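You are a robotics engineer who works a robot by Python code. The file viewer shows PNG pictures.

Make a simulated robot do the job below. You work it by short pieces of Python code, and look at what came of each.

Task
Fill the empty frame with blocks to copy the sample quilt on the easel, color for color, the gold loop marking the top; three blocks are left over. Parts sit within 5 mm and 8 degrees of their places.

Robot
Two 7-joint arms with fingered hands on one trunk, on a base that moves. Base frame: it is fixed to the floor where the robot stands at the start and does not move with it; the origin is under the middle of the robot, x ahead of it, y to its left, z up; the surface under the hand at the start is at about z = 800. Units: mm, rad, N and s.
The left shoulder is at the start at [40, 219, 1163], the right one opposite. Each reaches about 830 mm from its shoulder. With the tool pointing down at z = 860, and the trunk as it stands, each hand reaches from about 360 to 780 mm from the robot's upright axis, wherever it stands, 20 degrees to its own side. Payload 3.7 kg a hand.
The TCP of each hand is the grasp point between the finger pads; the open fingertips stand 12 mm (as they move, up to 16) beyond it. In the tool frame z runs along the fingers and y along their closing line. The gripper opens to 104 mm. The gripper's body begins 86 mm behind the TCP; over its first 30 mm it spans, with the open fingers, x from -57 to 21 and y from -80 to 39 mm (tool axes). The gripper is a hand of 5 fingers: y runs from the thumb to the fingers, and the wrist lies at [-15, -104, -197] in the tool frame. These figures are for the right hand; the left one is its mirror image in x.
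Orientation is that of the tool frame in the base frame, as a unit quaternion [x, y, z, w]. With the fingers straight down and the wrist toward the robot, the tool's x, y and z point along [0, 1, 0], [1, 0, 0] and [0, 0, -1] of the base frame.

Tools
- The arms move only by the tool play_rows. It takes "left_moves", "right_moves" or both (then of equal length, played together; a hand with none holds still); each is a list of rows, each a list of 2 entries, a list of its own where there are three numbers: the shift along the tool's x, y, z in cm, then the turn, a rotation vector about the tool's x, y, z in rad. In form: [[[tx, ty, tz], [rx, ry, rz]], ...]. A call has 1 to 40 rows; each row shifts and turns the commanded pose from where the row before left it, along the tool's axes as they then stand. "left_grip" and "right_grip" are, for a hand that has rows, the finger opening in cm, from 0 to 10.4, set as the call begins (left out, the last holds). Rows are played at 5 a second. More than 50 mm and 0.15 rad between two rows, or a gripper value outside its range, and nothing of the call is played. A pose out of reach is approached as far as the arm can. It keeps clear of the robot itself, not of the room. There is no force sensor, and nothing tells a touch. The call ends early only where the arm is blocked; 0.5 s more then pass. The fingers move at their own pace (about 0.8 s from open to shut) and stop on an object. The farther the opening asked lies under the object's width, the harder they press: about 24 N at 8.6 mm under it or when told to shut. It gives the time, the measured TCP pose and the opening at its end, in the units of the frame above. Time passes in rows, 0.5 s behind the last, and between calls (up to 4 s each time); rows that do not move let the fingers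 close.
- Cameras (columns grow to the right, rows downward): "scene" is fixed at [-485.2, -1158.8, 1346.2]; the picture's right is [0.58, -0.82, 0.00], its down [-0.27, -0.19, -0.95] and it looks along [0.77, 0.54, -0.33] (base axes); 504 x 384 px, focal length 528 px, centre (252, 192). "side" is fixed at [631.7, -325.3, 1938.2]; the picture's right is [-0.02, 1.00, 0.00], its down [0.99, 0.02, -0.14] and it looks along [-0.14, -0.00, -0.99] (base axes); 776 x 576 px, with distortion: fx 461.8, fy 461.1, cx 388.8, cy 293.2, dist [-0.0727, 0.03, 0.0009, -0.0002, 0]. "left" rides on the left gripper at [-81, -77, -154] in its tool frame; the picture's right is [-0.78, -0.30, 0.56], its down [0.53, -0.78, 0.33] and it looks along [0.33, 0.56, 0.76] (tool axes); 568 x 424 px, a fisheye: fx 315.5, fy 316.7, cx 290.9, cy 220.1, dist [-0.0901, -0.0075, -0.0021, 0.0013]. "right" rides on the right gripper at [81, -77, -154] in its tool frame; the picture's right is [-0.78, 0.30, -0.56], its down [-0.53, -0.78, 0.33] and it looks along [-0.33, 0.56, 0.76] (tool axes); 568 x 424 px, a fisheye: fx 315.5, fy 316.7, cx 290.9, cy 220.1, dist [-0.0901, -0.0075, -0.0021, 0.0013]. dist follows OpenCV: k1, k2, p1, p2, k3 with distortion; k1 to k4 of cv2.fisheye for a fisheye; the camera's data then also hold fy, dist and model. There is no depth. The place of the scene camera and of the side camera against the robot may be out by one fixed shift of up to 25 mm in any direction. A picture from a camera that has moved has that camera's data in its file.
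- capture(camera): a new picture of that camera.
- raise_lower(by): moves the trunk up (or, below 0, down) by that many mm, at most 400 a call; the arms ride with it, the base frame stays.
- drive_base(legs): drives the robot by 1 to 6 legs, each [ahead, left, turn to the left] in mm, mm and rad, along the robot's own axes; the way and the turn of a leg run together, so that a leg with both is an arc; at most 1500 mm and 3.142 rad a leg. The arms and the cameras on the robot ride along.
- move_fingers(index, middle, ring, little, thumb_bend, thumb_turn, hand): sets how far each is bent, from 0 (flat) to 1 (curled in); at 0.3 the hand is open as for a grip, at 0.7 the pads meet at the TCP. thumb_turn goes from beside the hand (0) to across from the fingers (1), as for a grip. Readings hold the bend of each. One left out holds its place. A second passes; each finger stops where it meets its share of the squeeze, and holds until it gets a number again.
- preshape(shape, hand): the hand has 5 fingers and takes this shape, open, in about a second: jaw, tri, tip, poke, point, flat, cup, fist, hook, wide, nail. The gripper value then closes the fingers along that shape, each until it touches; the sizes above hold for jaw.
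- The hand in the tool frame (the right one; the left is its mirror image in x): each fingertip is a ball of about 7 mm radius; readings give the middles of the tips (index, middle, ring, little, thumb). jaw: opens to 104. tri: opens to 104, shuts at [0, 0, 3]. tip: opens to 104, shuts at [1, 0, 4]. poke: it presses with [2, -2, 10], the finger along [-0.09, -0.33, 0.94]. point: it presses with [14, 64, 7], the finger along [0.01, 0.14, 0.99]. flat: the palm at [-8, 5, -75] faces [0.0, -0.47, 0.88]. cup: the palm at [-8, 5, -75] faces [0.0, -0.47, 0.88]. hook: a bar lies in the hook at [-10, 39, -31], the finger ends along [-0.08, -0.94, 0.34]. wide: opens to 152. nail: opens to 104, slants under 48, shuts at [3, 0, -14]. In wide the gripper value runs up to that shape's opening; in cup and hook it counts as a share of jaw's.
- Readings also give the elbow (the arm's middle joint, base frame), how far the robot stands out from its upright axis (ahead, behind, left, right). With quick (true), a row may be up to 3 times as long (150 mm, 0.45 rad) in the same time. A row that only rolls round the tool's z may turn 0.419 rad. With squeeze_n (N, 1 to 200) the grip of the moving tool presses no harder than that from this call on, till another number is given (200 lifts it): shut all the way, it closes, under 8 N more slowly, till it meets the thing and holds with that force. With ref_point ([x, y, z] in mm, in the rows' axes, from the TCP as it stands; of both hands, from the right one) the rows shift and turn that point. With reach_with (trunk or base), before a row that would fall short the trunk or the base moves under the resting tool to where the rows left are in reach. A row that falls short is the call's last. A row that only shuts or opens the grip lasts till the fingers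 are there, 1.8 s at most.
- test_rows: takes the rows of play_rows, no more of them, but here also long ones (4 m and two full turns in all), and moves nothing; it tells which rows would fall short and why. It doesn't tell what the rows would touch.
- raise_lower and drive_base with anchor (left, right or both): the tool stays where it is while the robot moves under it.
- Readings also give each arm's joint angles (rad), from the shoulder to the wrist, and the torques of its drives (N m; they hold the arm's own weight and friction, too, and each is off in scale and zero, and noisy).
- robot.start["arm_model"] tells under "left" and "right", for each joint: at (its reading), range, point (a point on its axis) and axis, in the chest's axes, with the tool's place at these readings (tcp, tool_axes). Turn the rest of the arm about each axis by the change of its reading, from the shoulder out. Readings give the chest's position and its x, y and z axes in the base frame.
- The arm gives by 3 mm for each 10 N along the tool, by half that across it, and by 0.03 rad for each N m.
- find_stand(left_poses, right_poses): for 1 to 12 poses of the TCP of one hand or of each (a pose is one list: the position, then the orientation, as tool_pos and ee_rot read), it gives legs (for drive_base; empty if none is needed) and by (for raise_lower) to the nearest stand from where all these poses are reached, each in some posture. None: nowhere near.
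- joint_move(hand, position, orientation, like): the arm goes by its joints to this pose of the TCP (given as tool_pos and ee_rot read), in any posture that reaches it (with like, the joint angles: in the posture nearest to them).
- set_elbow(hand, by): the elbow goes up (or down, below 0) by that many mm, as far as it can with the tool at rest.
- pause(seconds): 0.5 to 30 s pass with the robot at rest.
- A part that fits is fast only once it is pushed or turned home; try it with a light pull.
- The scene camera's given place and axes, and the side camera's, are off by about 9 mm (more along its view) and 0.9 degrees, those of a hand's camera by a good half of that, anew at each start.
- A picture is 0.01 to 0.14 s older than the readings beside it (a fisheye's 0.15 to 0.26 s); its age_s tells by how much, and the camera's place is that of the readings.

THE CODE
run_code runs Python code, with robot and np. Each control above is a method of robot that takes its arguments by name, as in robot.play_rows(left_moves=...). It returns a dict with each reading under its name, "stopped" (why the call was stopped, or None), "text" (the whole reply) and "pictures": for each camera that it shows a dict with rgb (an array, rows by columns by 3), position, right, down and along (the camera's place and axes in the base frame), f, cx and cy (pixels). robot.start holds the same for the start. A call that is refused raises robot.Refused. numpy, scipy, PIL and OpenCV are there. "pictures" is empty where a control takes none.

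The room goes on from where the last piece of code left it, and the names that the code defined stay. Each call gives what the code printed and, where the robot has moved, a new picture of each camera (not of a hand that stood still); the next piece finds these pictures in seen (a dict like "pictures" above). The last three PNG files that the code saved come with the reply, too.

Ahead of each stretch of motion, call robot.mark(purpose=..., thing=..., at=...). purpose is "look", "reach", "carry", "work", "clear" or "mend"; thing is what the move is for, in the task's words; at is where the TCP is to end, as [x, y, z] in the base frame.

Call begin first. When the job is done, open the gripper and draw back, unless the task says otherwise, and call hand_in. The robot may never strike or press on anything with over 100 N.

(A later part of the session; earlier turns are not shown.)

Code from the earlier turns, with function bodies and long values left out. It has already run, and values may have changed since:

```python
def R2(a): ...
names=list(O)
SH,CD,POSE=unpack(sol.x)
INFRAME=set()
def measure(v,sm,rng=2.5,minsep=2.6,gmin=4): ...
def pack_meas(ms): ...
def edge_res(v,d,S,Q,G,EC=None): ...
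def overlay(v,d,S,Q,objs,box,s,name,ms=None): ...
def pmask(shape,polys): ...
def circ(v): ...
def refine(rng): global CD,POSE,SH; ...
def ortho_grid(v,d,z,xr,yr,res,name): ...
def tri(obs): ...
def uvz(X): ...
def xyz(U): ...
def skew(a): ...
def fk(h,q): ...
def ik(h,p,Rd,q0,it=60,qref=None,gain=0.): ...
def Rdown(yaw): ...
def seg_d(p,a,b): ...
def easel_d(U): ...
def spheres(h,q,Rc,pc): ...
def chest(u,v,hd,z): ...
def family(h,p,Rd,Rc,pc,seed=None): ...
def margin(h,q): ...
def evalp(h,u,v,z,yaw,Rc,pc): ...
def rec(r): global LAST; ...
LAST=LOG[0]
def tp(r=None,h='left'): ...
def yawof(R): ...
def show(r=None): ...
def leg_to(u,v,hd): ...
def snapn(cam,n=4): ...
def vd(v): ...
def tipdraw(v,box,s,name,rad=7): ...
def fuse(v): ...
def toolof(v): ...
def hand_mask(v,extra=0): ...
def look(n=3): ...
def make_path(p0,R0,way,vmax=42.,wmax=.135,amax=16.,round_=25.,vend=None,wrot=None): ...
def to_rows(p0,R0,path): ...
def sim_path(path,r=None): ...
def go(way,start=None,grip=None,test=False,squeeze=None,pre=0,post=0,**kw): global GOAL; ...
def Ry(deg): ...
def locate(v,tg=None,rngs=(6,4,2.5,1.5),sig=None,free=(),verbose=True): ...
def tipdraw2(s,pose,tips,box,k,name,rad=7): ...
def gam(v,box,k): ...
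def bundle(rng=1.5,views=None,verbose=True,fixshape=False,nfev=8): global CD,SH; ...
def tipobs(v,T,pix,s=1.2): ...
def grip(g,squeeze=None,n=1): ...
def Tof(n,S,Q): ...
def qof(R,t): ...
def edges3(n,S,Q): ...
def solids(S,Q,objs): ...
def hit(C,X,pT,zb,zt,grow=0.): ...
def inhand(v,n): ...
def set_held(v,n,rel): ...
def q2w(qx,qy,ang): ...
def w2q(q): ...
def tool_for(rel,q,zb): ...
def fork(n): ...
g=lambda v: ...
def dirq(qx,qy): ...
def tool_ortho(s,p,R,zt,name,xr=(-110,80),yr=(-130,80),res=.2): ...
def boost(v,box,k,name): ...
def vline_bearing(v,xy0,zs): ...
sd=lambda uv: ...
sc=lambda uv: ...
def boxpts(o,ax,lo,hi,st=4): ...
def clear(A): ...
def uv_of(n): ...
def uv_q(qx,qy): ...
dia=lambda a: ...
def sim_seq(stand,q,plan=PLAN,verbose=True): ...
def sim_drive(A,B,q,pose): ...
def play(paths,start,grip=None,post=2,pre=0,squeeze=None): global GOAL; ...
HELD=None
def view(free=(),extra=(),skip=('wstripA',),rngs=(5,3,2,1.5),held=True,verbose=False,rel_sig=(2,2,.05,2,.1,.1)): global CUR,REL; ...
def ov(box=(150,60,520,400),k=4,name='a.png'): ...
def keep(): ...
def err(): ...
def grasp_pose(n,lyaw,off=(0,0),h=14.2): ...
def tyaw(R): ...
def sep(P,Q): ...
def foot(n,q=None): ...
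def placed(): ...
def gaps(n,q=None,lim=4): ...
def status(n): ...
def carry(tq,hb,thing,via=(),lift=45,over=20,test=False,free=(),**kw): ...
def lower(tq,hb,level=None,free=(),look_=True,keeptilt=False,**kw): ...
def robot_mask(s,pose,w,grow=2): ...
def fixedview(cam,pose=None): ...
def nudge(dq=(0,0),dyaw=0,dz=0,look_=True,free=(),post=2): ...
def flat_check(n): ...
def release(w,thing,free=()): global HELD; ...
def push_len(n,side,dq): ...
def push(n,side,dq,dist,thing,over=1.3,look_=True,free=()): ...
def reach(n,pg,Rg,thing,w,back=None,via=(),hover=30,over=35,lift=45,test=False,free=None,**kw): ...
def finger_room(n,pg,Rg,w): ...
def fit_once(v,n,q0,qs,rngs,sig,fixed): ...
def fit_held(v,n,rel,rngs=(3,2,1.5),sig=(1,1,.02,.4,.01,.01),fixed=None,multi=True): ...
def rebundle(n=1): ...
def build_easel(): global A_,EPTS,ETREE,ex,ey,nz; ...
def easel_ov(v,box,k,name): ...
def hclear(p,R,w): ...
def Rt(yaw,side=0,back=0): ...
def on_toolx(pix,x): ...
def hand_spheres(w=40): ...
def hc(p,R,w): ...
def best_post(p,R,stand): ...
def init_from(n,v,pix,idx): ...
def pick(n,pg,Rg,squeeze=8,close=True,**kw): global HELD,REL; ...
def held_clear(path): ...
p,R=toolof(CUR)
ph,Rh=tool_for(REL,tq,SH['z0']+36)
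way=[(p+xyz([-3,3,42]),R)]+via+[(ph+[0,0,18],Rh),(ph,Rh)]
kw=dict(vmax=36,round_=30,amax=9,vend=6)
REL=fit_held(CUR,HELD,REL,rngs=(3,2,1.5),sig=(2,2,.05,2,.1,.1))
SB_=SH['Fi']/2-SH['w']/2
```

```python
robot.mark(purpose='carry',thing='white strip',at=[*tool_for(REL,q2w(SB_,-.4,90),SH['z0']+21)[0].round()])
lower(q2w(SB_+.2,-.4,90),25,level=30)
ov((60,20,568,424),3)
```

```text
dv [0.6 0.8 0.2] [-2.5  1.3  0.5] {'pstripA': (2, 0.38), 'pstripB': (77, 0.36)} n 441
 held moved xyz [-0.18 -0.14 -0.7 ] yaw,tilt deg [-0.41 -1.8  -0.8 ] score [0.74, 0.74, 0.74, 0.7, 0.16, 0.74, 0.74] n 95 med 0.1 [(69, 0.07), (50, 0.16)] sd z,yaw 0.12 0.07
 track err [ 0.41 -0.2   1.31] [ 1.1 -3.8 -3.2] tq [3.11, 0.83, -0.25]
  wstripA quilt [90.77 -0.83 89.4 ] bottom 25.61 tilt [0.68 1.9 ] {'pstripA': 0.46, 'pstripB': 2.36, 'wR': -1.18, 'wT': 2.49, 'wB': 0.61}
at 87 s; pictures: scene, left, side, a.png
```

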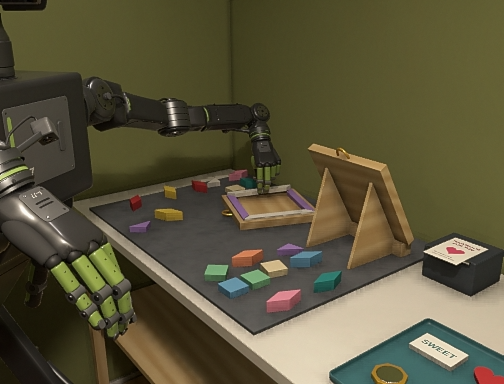

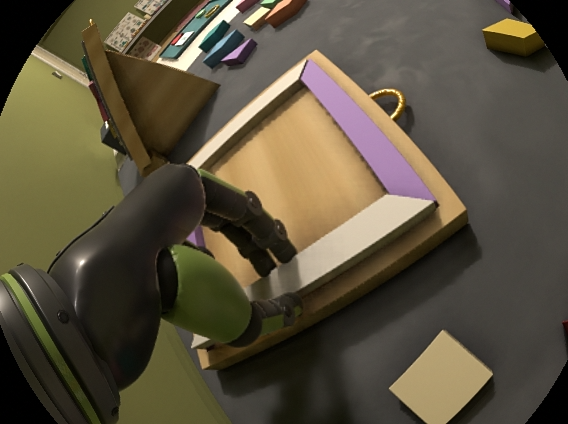

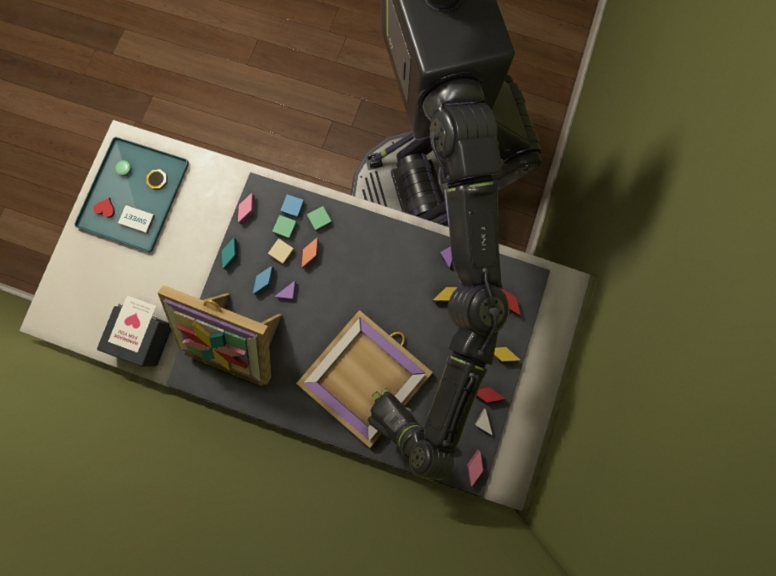

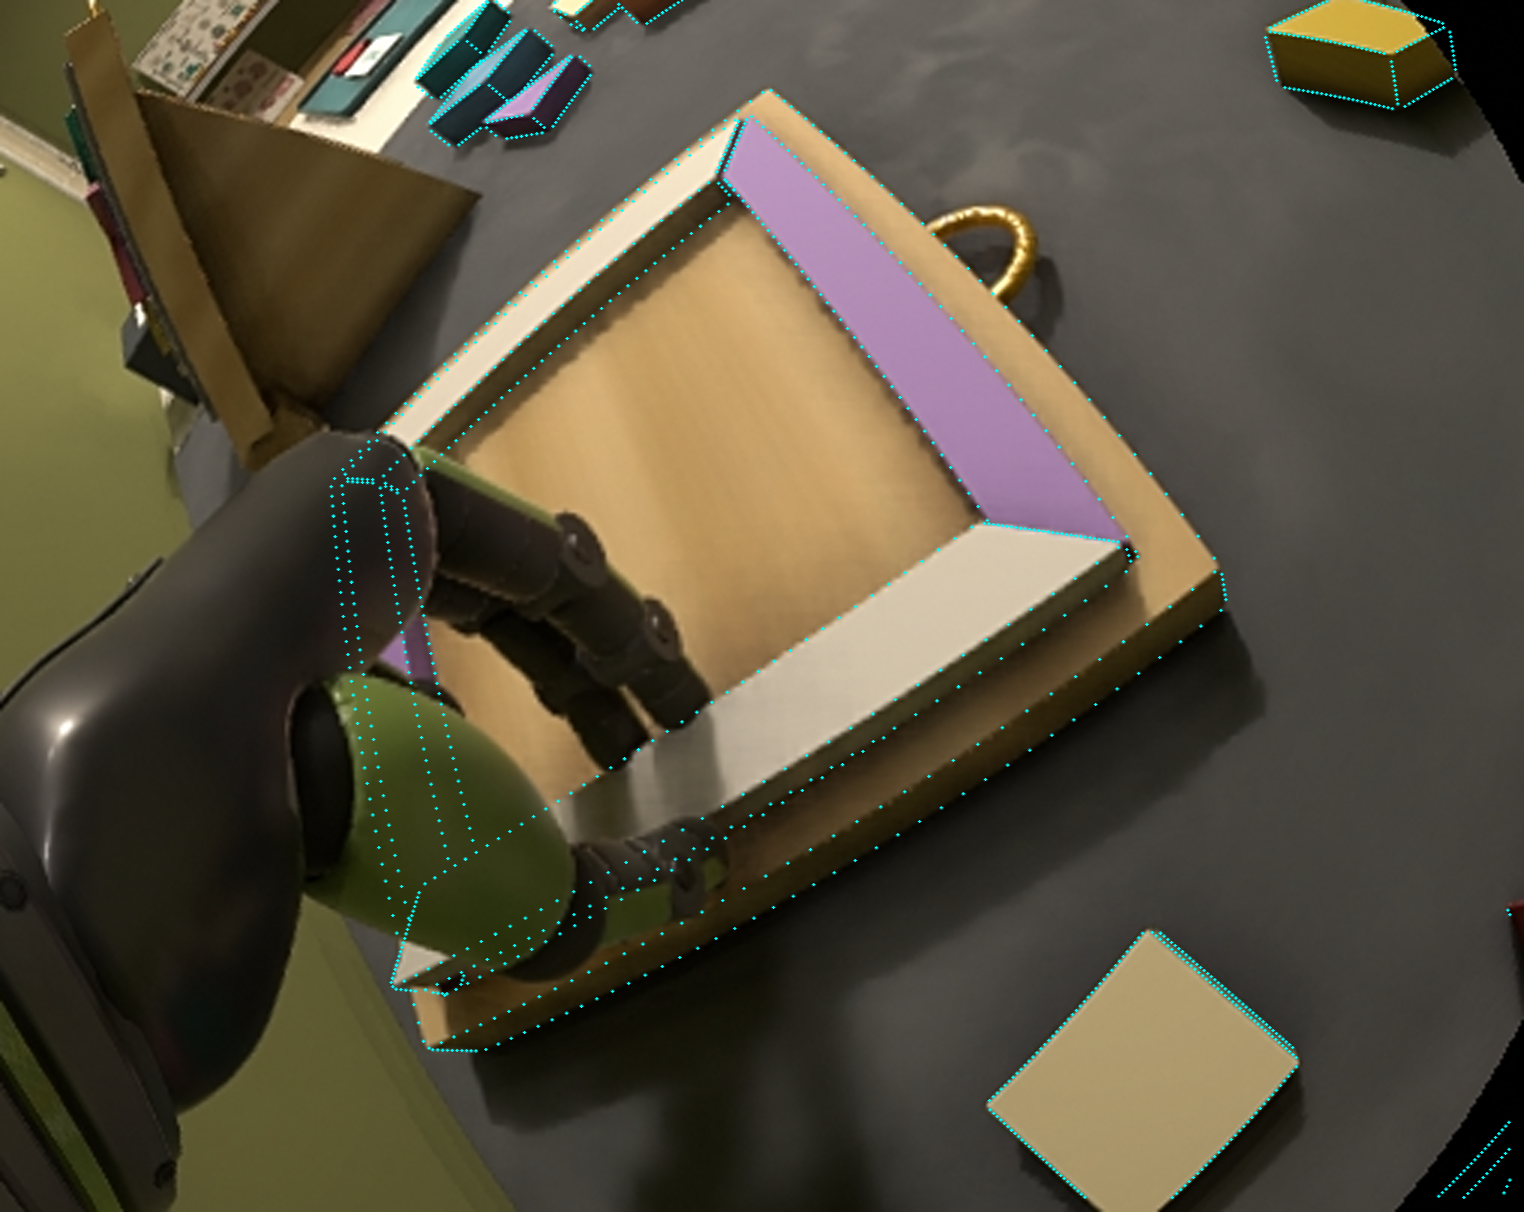

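```python
E=edges3('wstripA',SH,POSE); X=np.unique(E.reshape(-1,3).round(3),axis=0)
for x in X: print(w2q(np.r_[x[:2],0])[:2].round(1),round(x[2]-SH['z0'],1))
s=fixedview('scene',toolof(CUR)); overlay(s,vd(s),SH,POSE,names,(215,175,320,232),12,'a.png')
overlay(CUR,vd(CUR),SH,POSE,[],(175,310,240,375),12,'b.png')
overlay(CUR,vd(CUR),SH,POSE,[],(375,170,470,240),12,'c.png')
```

```text
[102.5  99.1] 33.7
[102.4  98.7] 22.2
[81.1 78.1] 34.6
[80.9 77.7] 23.1
[ 79.5 -78.8] 39.8
[ 79.3 -79.1] 28.3
[ 100.5 -100.2] 40.3
[ 100.4 -100.6] 28.8
at 87 s; pictures: a.png, b.png, c.png
```

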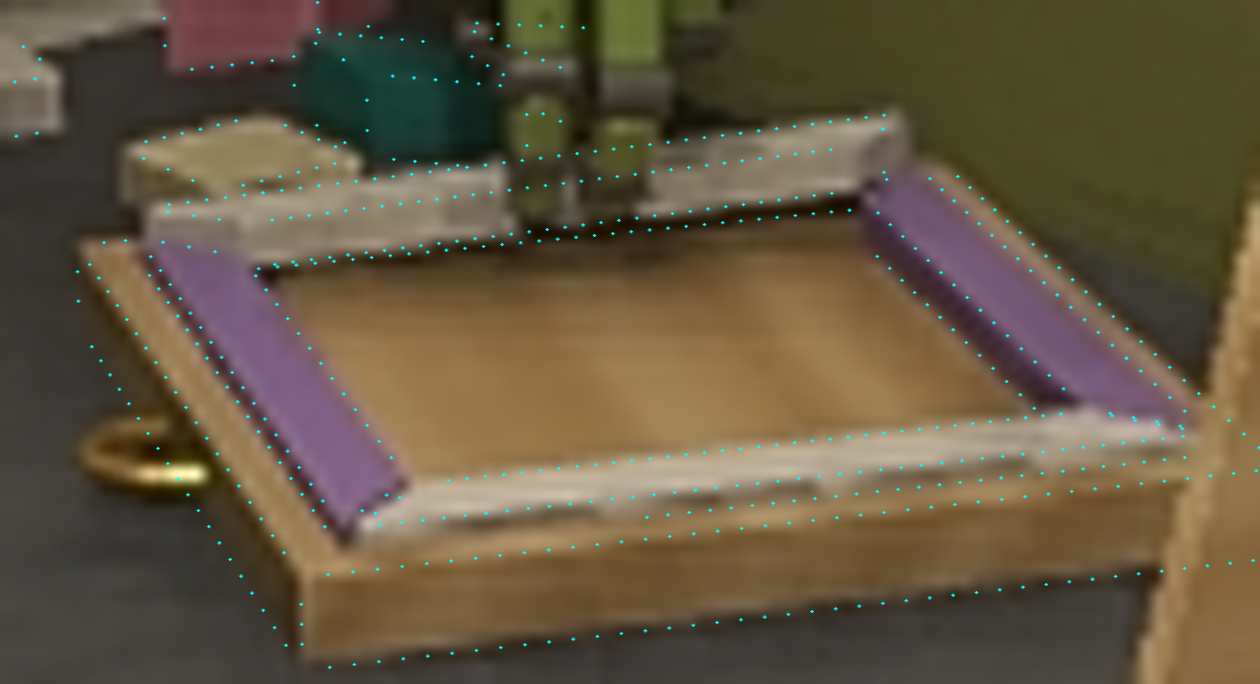

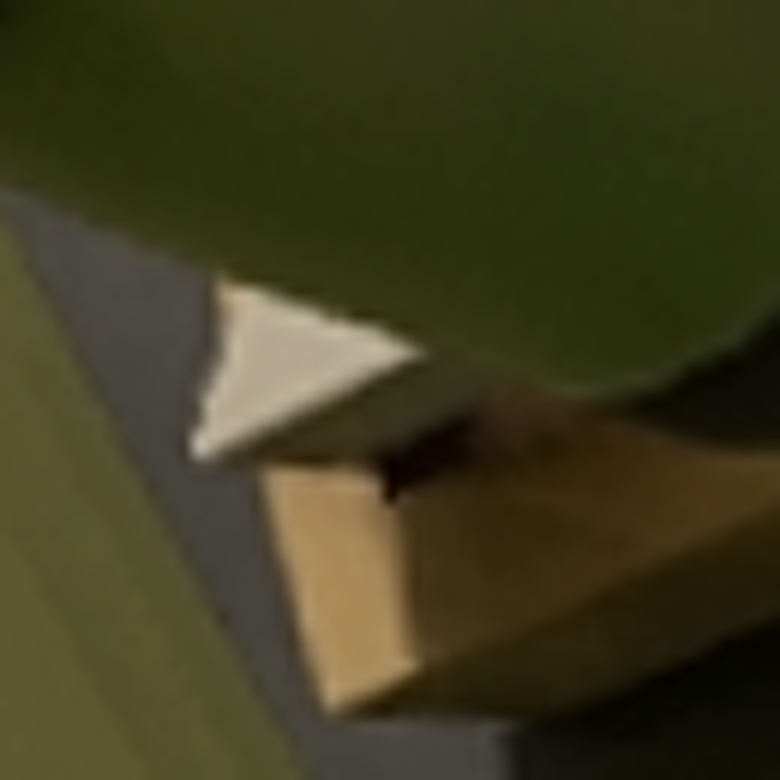

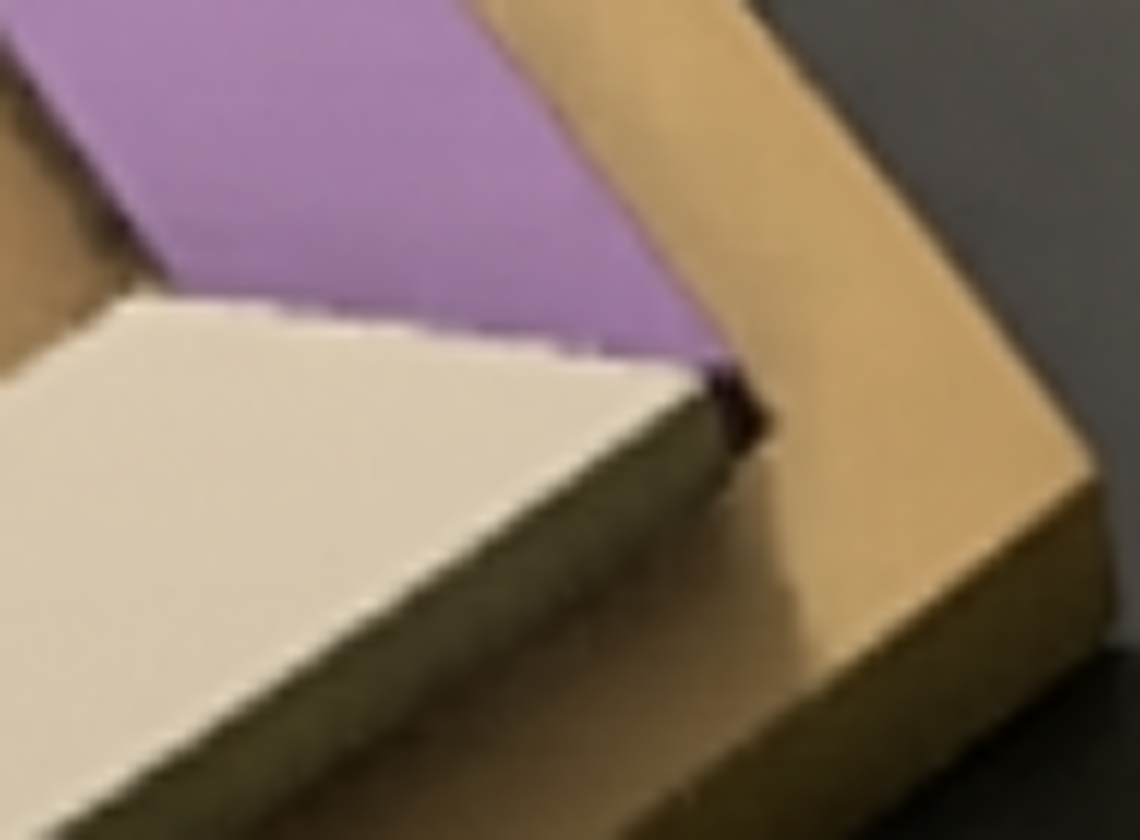

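```python
nudge(dq=(.6,.9),dyaw=.65,dz=0)
E=edges3('wstripA',SH,POSE); X=np.unique(E.reshape(-1,3).round(3),axis=0)
print([(w2q(np.r_[x[:2],0])[:2].round(1).tolist(),round(x[2]-SH['z0'],1)) for x in X if x[2]-SH['z0']<32])
s=fixedview('scene',toolof(CUR)); overlay(s,vd(s),SH,POSE,[],(215,175,320,232),12,'a.png')
overlay(CUR,vd(CUR),SH,POSE,[],(175,310,240,375),12,'b.png')
overlay(CUR,vd(CUR),SH,POSE,[],(375,170,470,240),12,'c.png')
```

```text
dv [0.5 1.2 0.6] [-4.1  0.  -0.2] {'pstripA': (2, 0.33), 'pstripB': (77, 0.38)} n 421
 held moved xyz [-0.13  0.07 -0.13] yaw,tilt deg [ 0.04  0.13 -0.07] score [0.74, 0.25, 0.74, 0.74, 0.45, 0.74, 0.74] n 94 med 0.1 [(66, 0.07), (50, 0.14)] sd z,yaw 0.12 0.07
 track err [ 0.43 -0.16 -0.21] [ 0.6  1.4 -2.4] tq [2.8, 0.84, -0.32]
  wstripA quilt [91.49 -0.2  89.95] bottom 25.27 tilt [0.56 1.79] {'pstripA': 2.15, 'pstripB': 1.97, 'wR': -0.95, 'wT': 1.76, 'wB': 1.33}
[([102.2, 99.4], np.float64(22.1)), ([80.9, 78.2], np.float64(22.9)), ([80.8, -78.6], np.float64(27.8)), ([102.0, -99.9], np.float64(28.3))]
at 88 s; pictures: scene, side, a.png, b.png, c.png
```

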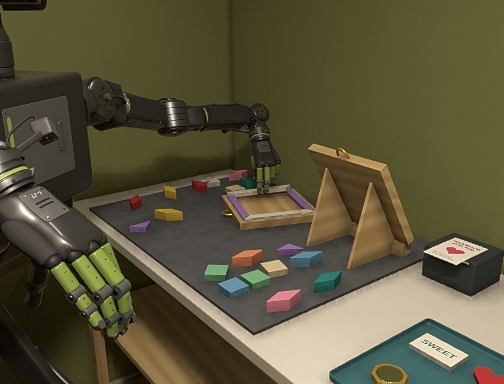

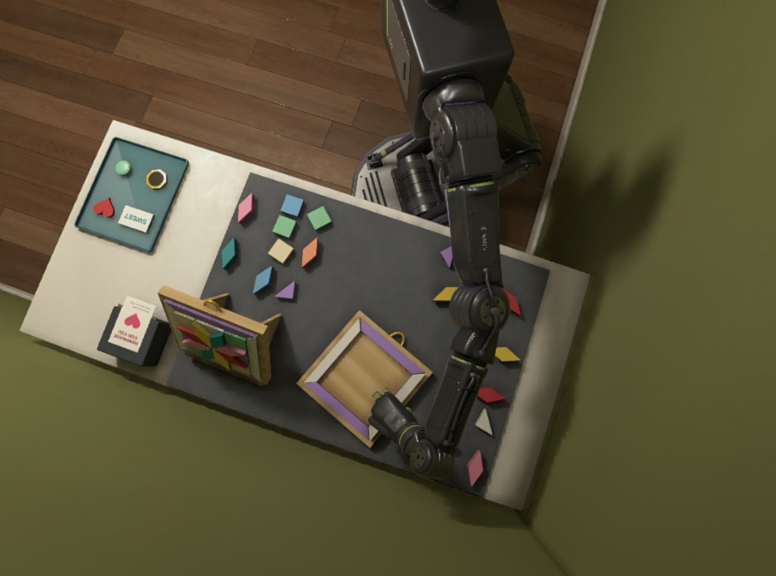

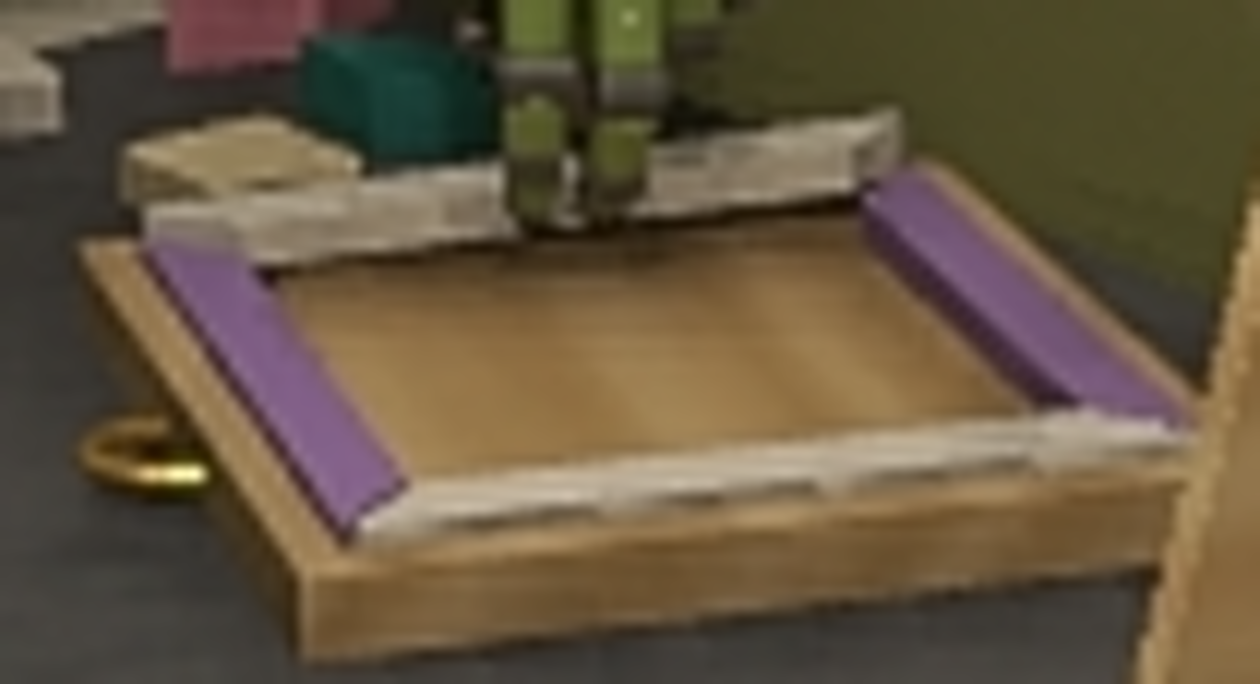

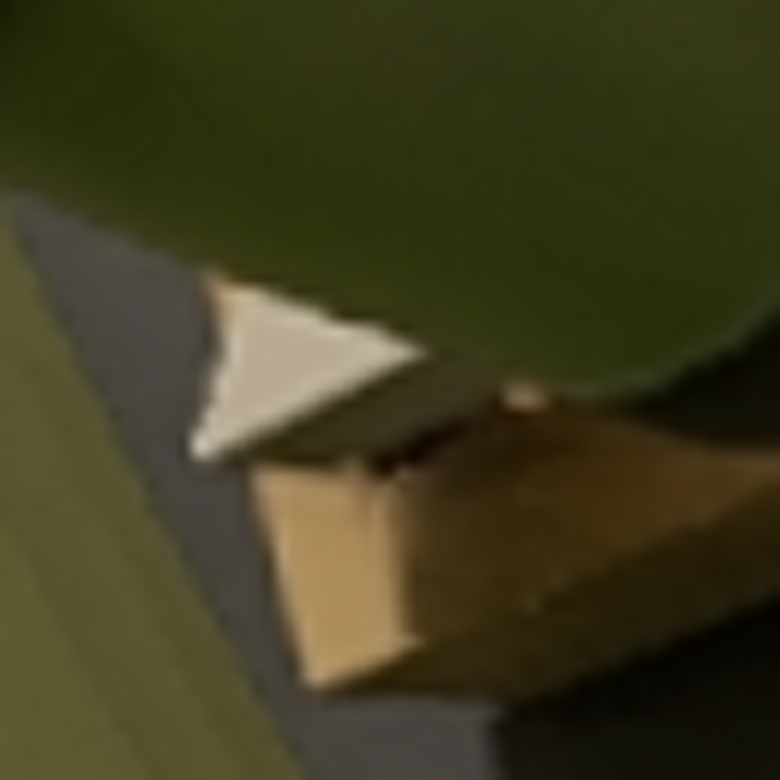

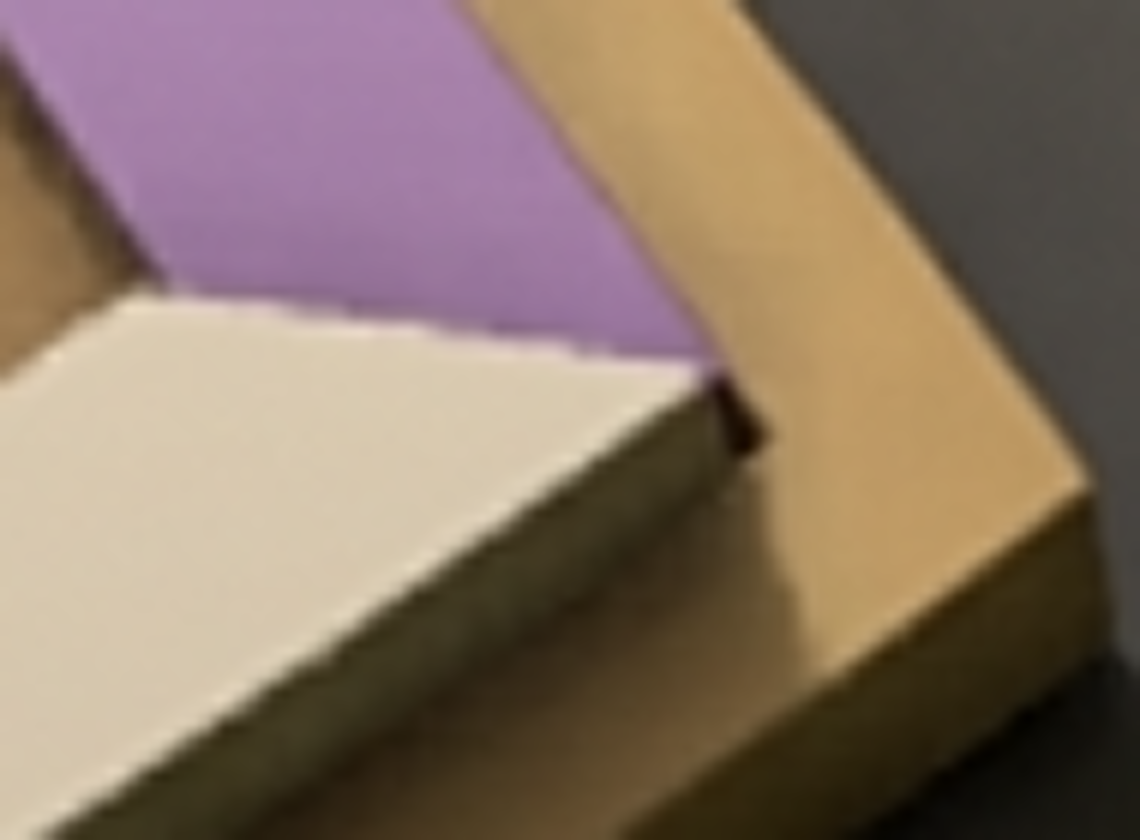

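```python
lower(q2w(SB_+.4,-.1,90),24.2)
E=edges3('wstripA',SH,POSE); X=np.unique(E.reshape(-1,3).round(3),axis=0)
print([(w2q(np.r_[x[:2],0])[:2].round(1).tolist(),round(x[2]-SH['z0'],1)) for x in X if x[2]-SH['z0']<32])
s=fixedview('scene',toolof(CUR)); overlay(s,vd(s),SH,POSE,[],(215,175,320,232),12,'a.png')
p,R=toolof(CUR); print('tcp height',p[2]-SH['z0'], [(R@t+p)[2]-SH['z0'] for t in np.array(LAST['left_fingertips'])[[0,1,4]]])
```

```text
dv [-0.5  0.  -1.1] [-2.5 -0.4 -1.2] {'pstripB': (41, 0.3), 'redB': (4, 0.84)} n 407
 held moved xyz [ 0.02 -0.08 -0.14] yaw,tilt deg [-0.02  0.08  0.  ] score [0.78, 0.28, 0.78, 0.78, 0.34, 0.78, 0.78] n 93 med 0.08 [(65, 0.08), (50, 0.19)] sd z,yaw 0.12 0.07
 track err [-0.33 -0.49  0.75] [-5.7 -0.8 -0.8] tq [3.25, 0.82, -0.23]
  wstripA quilt [90.34 -0.29 89.94] bottom 24.8 tilt [0.16 0.19] {'pstripA': 1.27, 'pstripB': 1.23, 'wR': 0.18, 'wT': 1.84, 'wB': 1.24}
[([101.1, 99.4], np.float64(24.4)), ([79.8, 78.2], np.float64(24.6)), ([79.6, -78.7], np.float64(25.1)), ([100.9, -100.0], np.float64(25.1))]
tcp height 39.10676212782698 [np.float64(35.431928726506385), np.float64(35.14185783813332), np.float64(35.6089388823799)]
at 89 s; pictures: scene, side, a.png
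```

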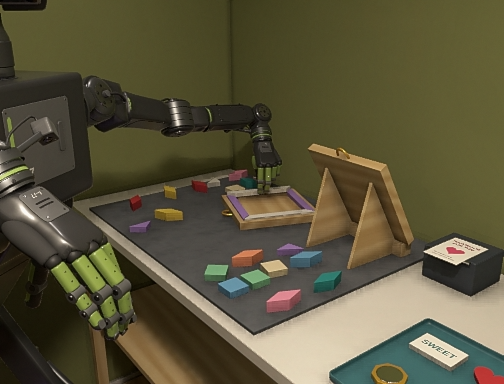

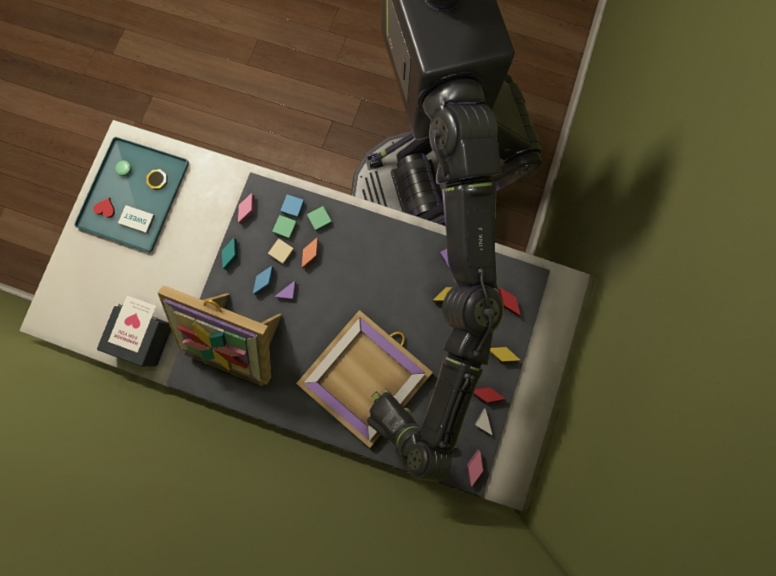

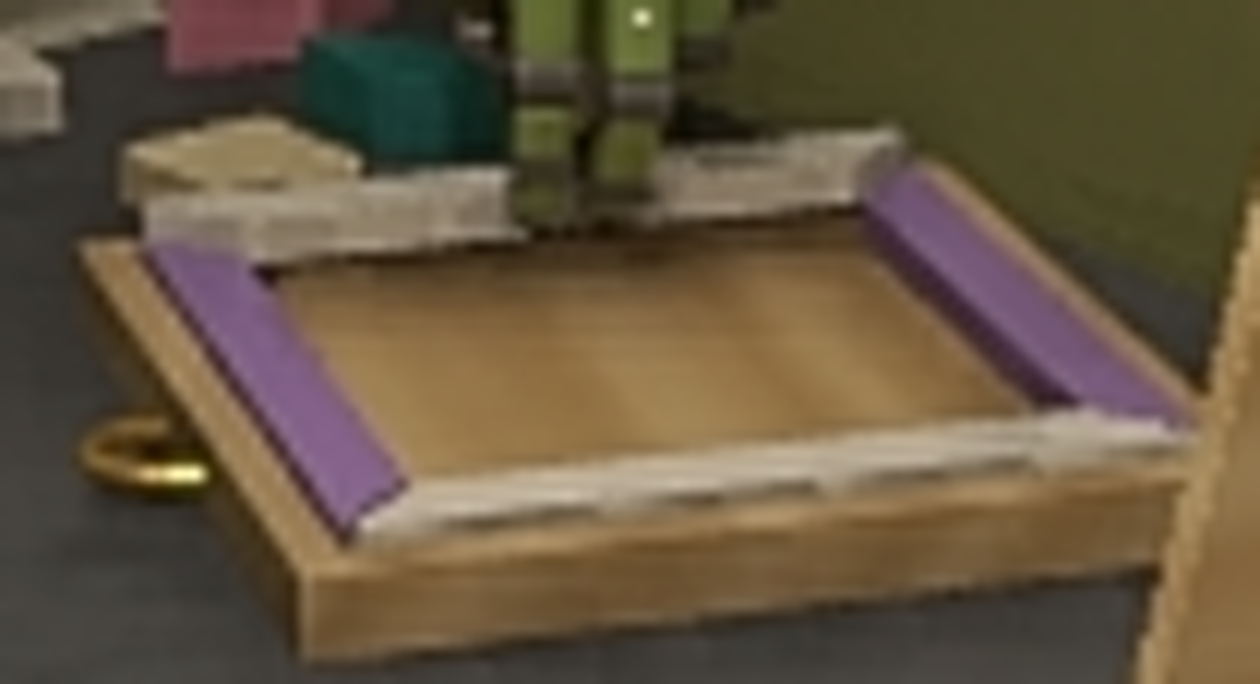

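```python
lower(q2w(SB_-.85,-.25,90),19.9,level=23.8)
p,R=toolof(CUR); print('tcp height',p[2]-SH['z0'], [(R@t+p)[2]-SH['z0'] for t in np.array(LAST['left_fingertips'])[[0,1,4]]],LAST['left_width'])
ov((160,150,480,390),4)
```

```text
dv [ 1.3  1.  -0.9] [-3.1  2.4  1.2] {'pstripB': (40, 0.34), 'redB': (4, 0.21)} n 386
 held moved xyz [-0.22 -0.2  -0.28] yaw,tilt deg [ 0.1  -0.53  0.1 ] score [0.9, 0.19, 0.9, 0.9, 0.82, 0.9, 0.9] n 71 med 0.12 [(68, 0.08), (47, 0.21)] sd z,yaw 0.12 0.06
 track err [-0.17  0.95 -0.07] [ 3.5  5.6 -0.8] tq [3.47, 0.68, -0.32]
  wstripA quilt [90.1   0.61 90.06] bottom 19.57 tilt [ 0.52 -0.11] {'pstripA': 1.86, 'pstripB': 0.29, 'wR': 0.43, 'wT': 0.92, 'wB': 2.17}
tcp height 34.12182540248193 [np.float64(31.770590111586102), np.float64(30.053614212211755), np.float64(30.656901084300102)] 17.3
at 91 s; pictures: scene, left, side, a.png
```

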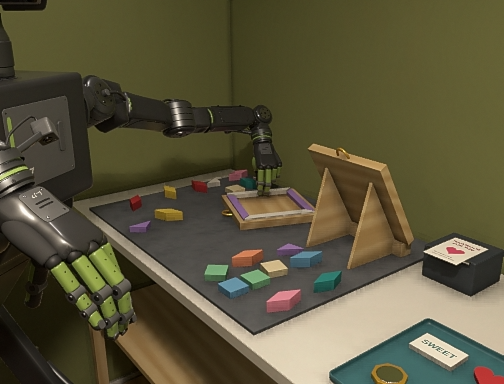

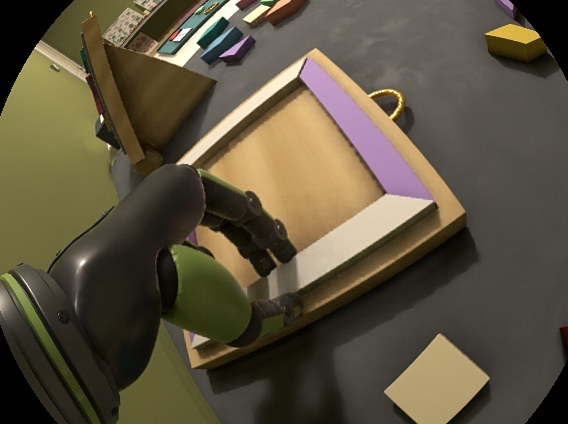

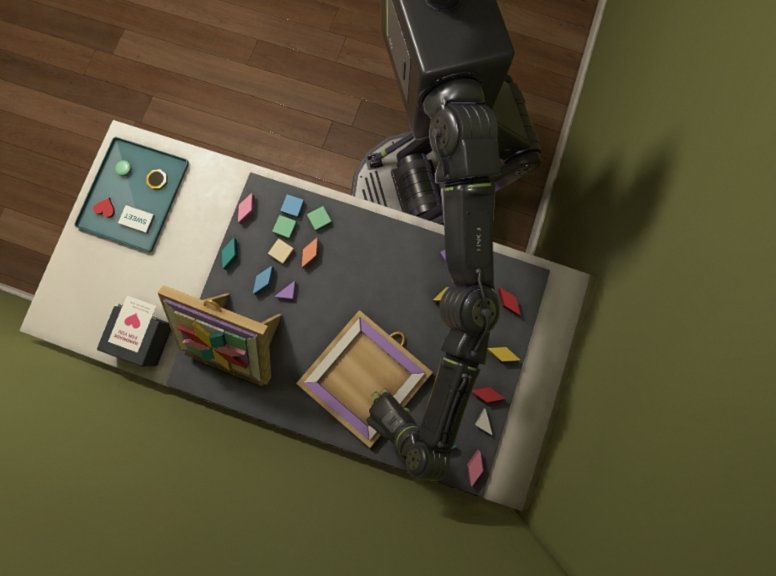

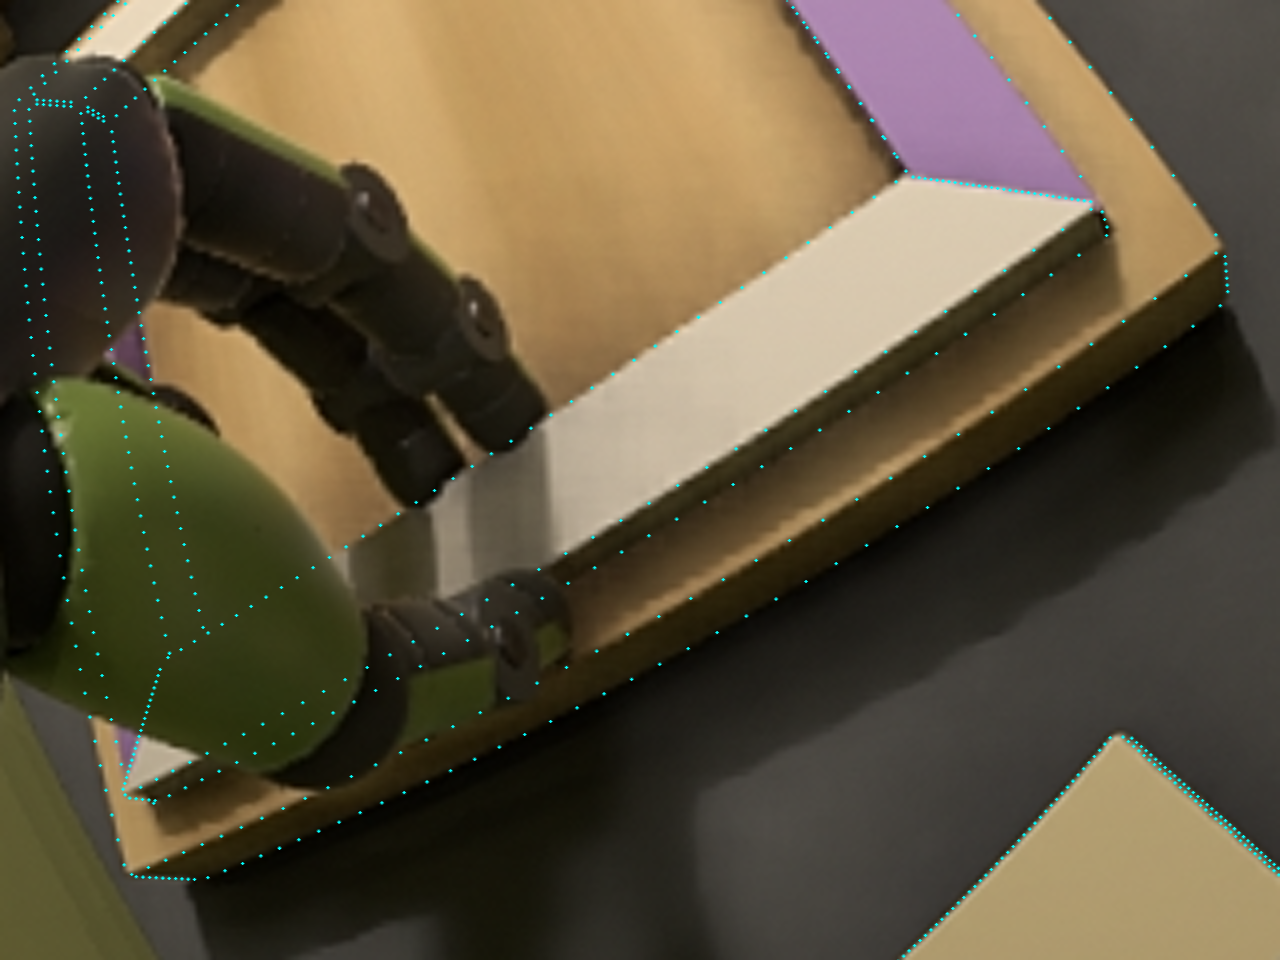

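```python
view.__defaults__=((),(),(),(5,3,2,1.5),True,False,(2,2,.05,2,.1,.1))
print(release(2.8,'white strip',free=['pstripB']))
for n in ['pstripA','pstripB','wstripA','wstripB']: status(n)
ov((160,40,480,390),4)
```

```text
wstripA moved [-0.36 -1.65] -0.16
   pstripB moved [-0.02 -0.63] 0.05
 dv [ 0.7  0.9 -0.4] [-1.8  2.4  0.8] {'wstripA': (53, 0.09), 'pstripB': (41, 0.13)} n 456
  wstripA quilt [88.6  -0.15 89.9 ] bottom 15.23 tilt None {'pstripA': 0.07, 'pstripB': 0.06, 'wR': 1.86, 'wT': 1.72, 'wB': 1.37}
 held moved xyz [-0.2   0.34  0.04] yaw,tilt deg [ 0.04  0.46 -0.48] score [0.88, 0.27, 0.89, 0.91, 0.77, 0.91, 0.92] n 56 med 0.06 [(68, 0.13), (38, 0.12)] sd z,yaw 0.11 0.07
  wstripA quilt [88.73  0.21 89.94] bottom 15.27 tilt [-0.66  0.08] {'pstripA': 0.49, 'pstripB': -0.14, 'wR': 1.79, 'wT': 1.34, 'wB': 1.74}
(np.float64(0.04158340958990081), np.float64(0.6673578592365454))
  pstripA quilt [  0.45 -90.44  -0.02] bottom 15.23 tilt None {'wstripA': 0.07, 'wstripB': 1.29, 'wR': 1.09, 'wL': 1.99, 'wB': 0.16}
  pstripB quilt [   0.6    89.92 -179.95] bottom 15.23 tilt None {'wstripA': 0.06, 'wstripB': 2.65, 'wR': 0.95, 'wL': 2.13, 'wT': 0.62}
  wstripA quilt [88.6  -0.15 89.9 ] bottom 15.23 tilt None {'pstripA': 0.07, 'pstripB': 0.06, 'wR': 1.86, 'wT': 1.72, 'wB': 1.37}
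  wstripB quilt [-90.32  -1.16 -89.99] bottom 15.23 tilt None {'pstripA': 1.29, 'pstripB': 2.65, 'wL': 0.28, 'wT': 2.71, 'wB': 0.38}
at 92 s; pictures: scene, left, side, a.png
```

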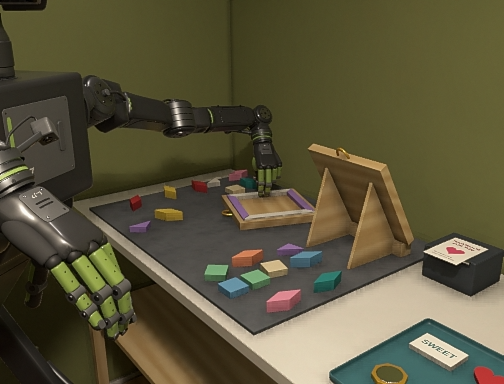

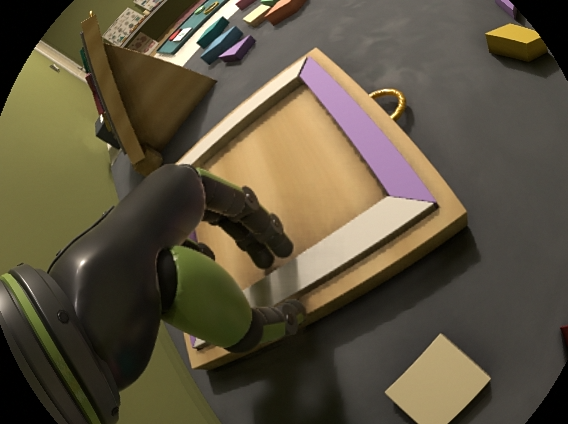

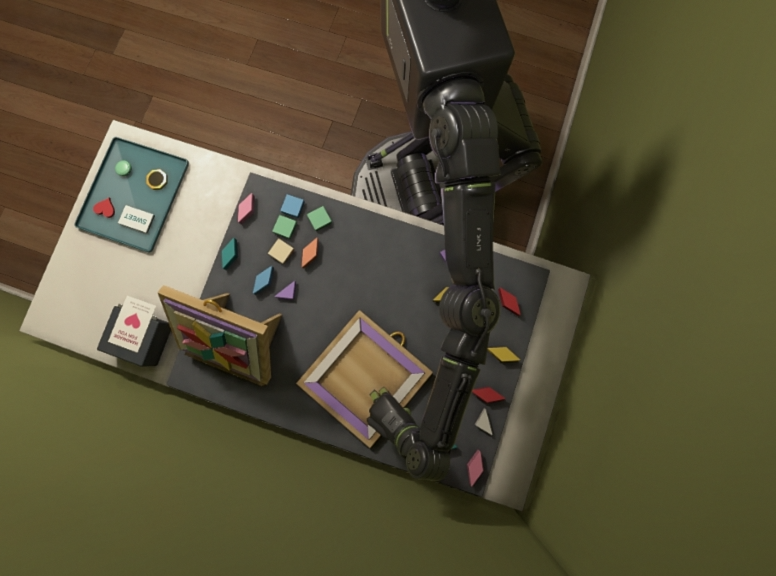

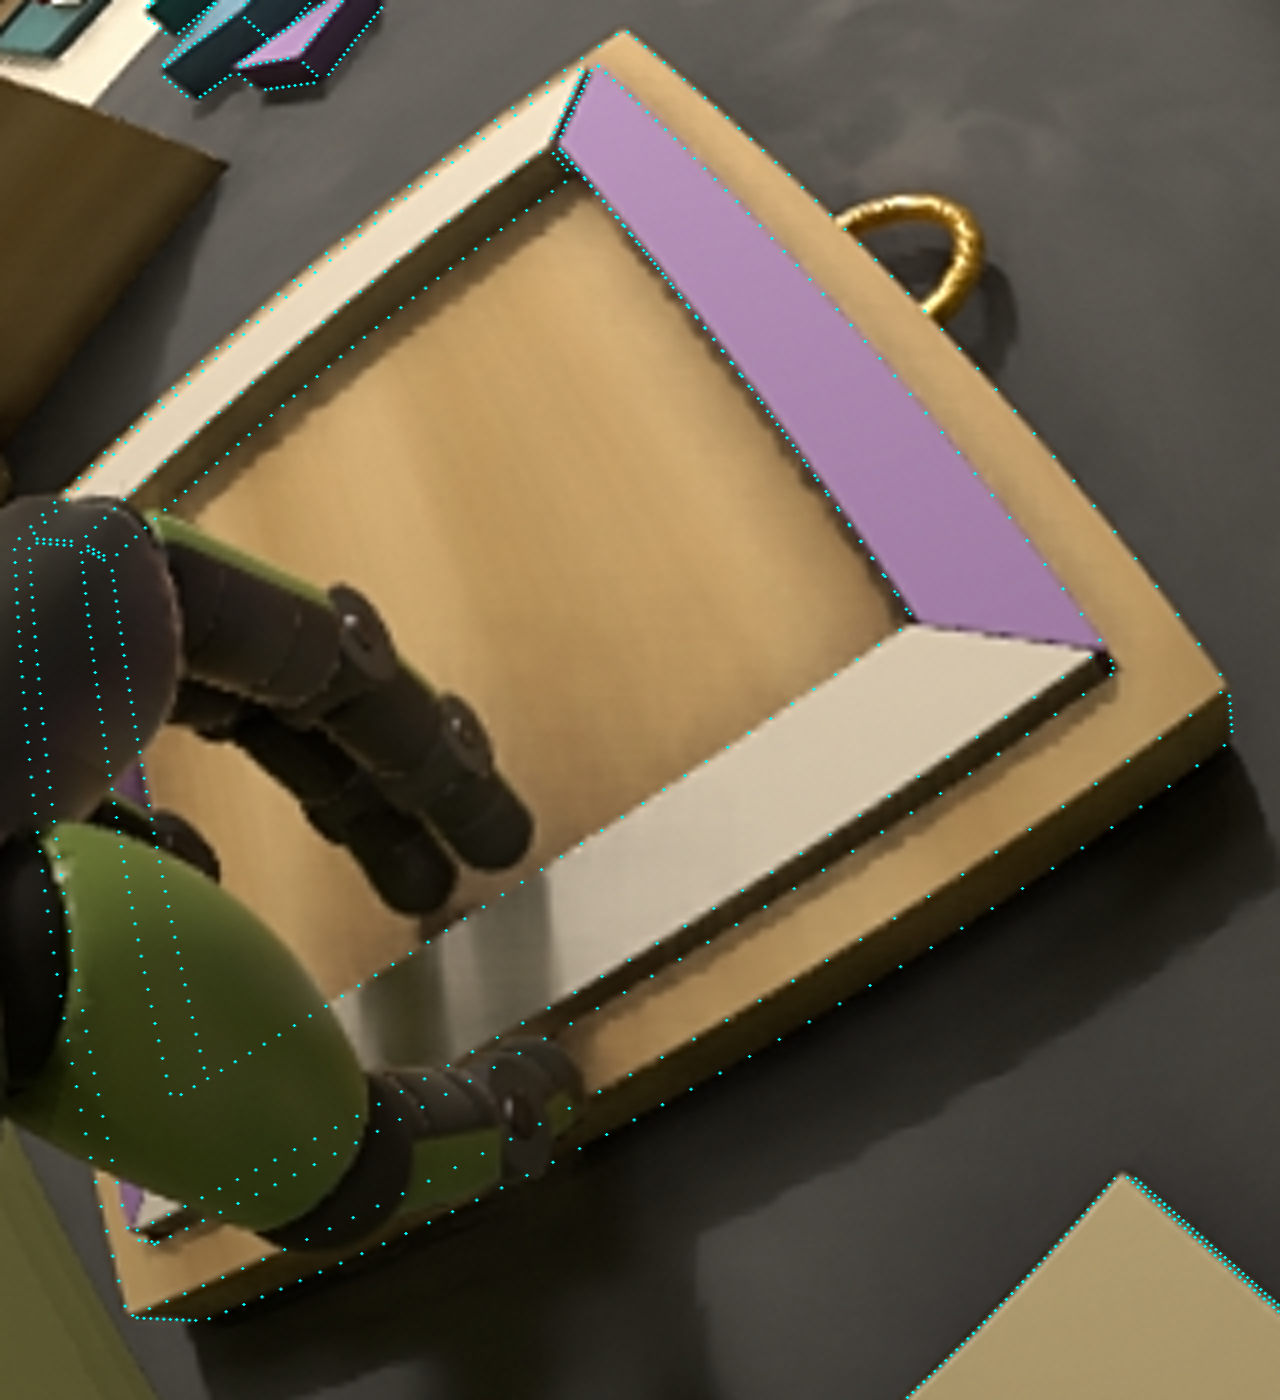

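```python
push('wstripA','fingers',(1,0),SB_-88.7,'white strip',over=1.0)
keep()
ov((160,40,480,390),4)
```

```text
push: free travel 4.0 ball above top 2.2
   wstripA moved [1.17 1.32] 0.04
 dv [-0.2  1.  -0.4] [-2.3  2.   0.3] {'wstripA': (50, 0.12)} n 442
 track err [-0.05  0.03  0.07] [-2.2  0.6 -0.2] tq [3.82, 0.68, -0.3]
  wstripA quilt [90.36 -0.23 89.94] bottom 15.23 tilt None {'pstripA': 1.33, 'pstripB': 1.32, 'wR': 0.17, 'wT': 1.78, 'wB': 1.31}
at 93 s; pictures: scene, left, side, a.png
```

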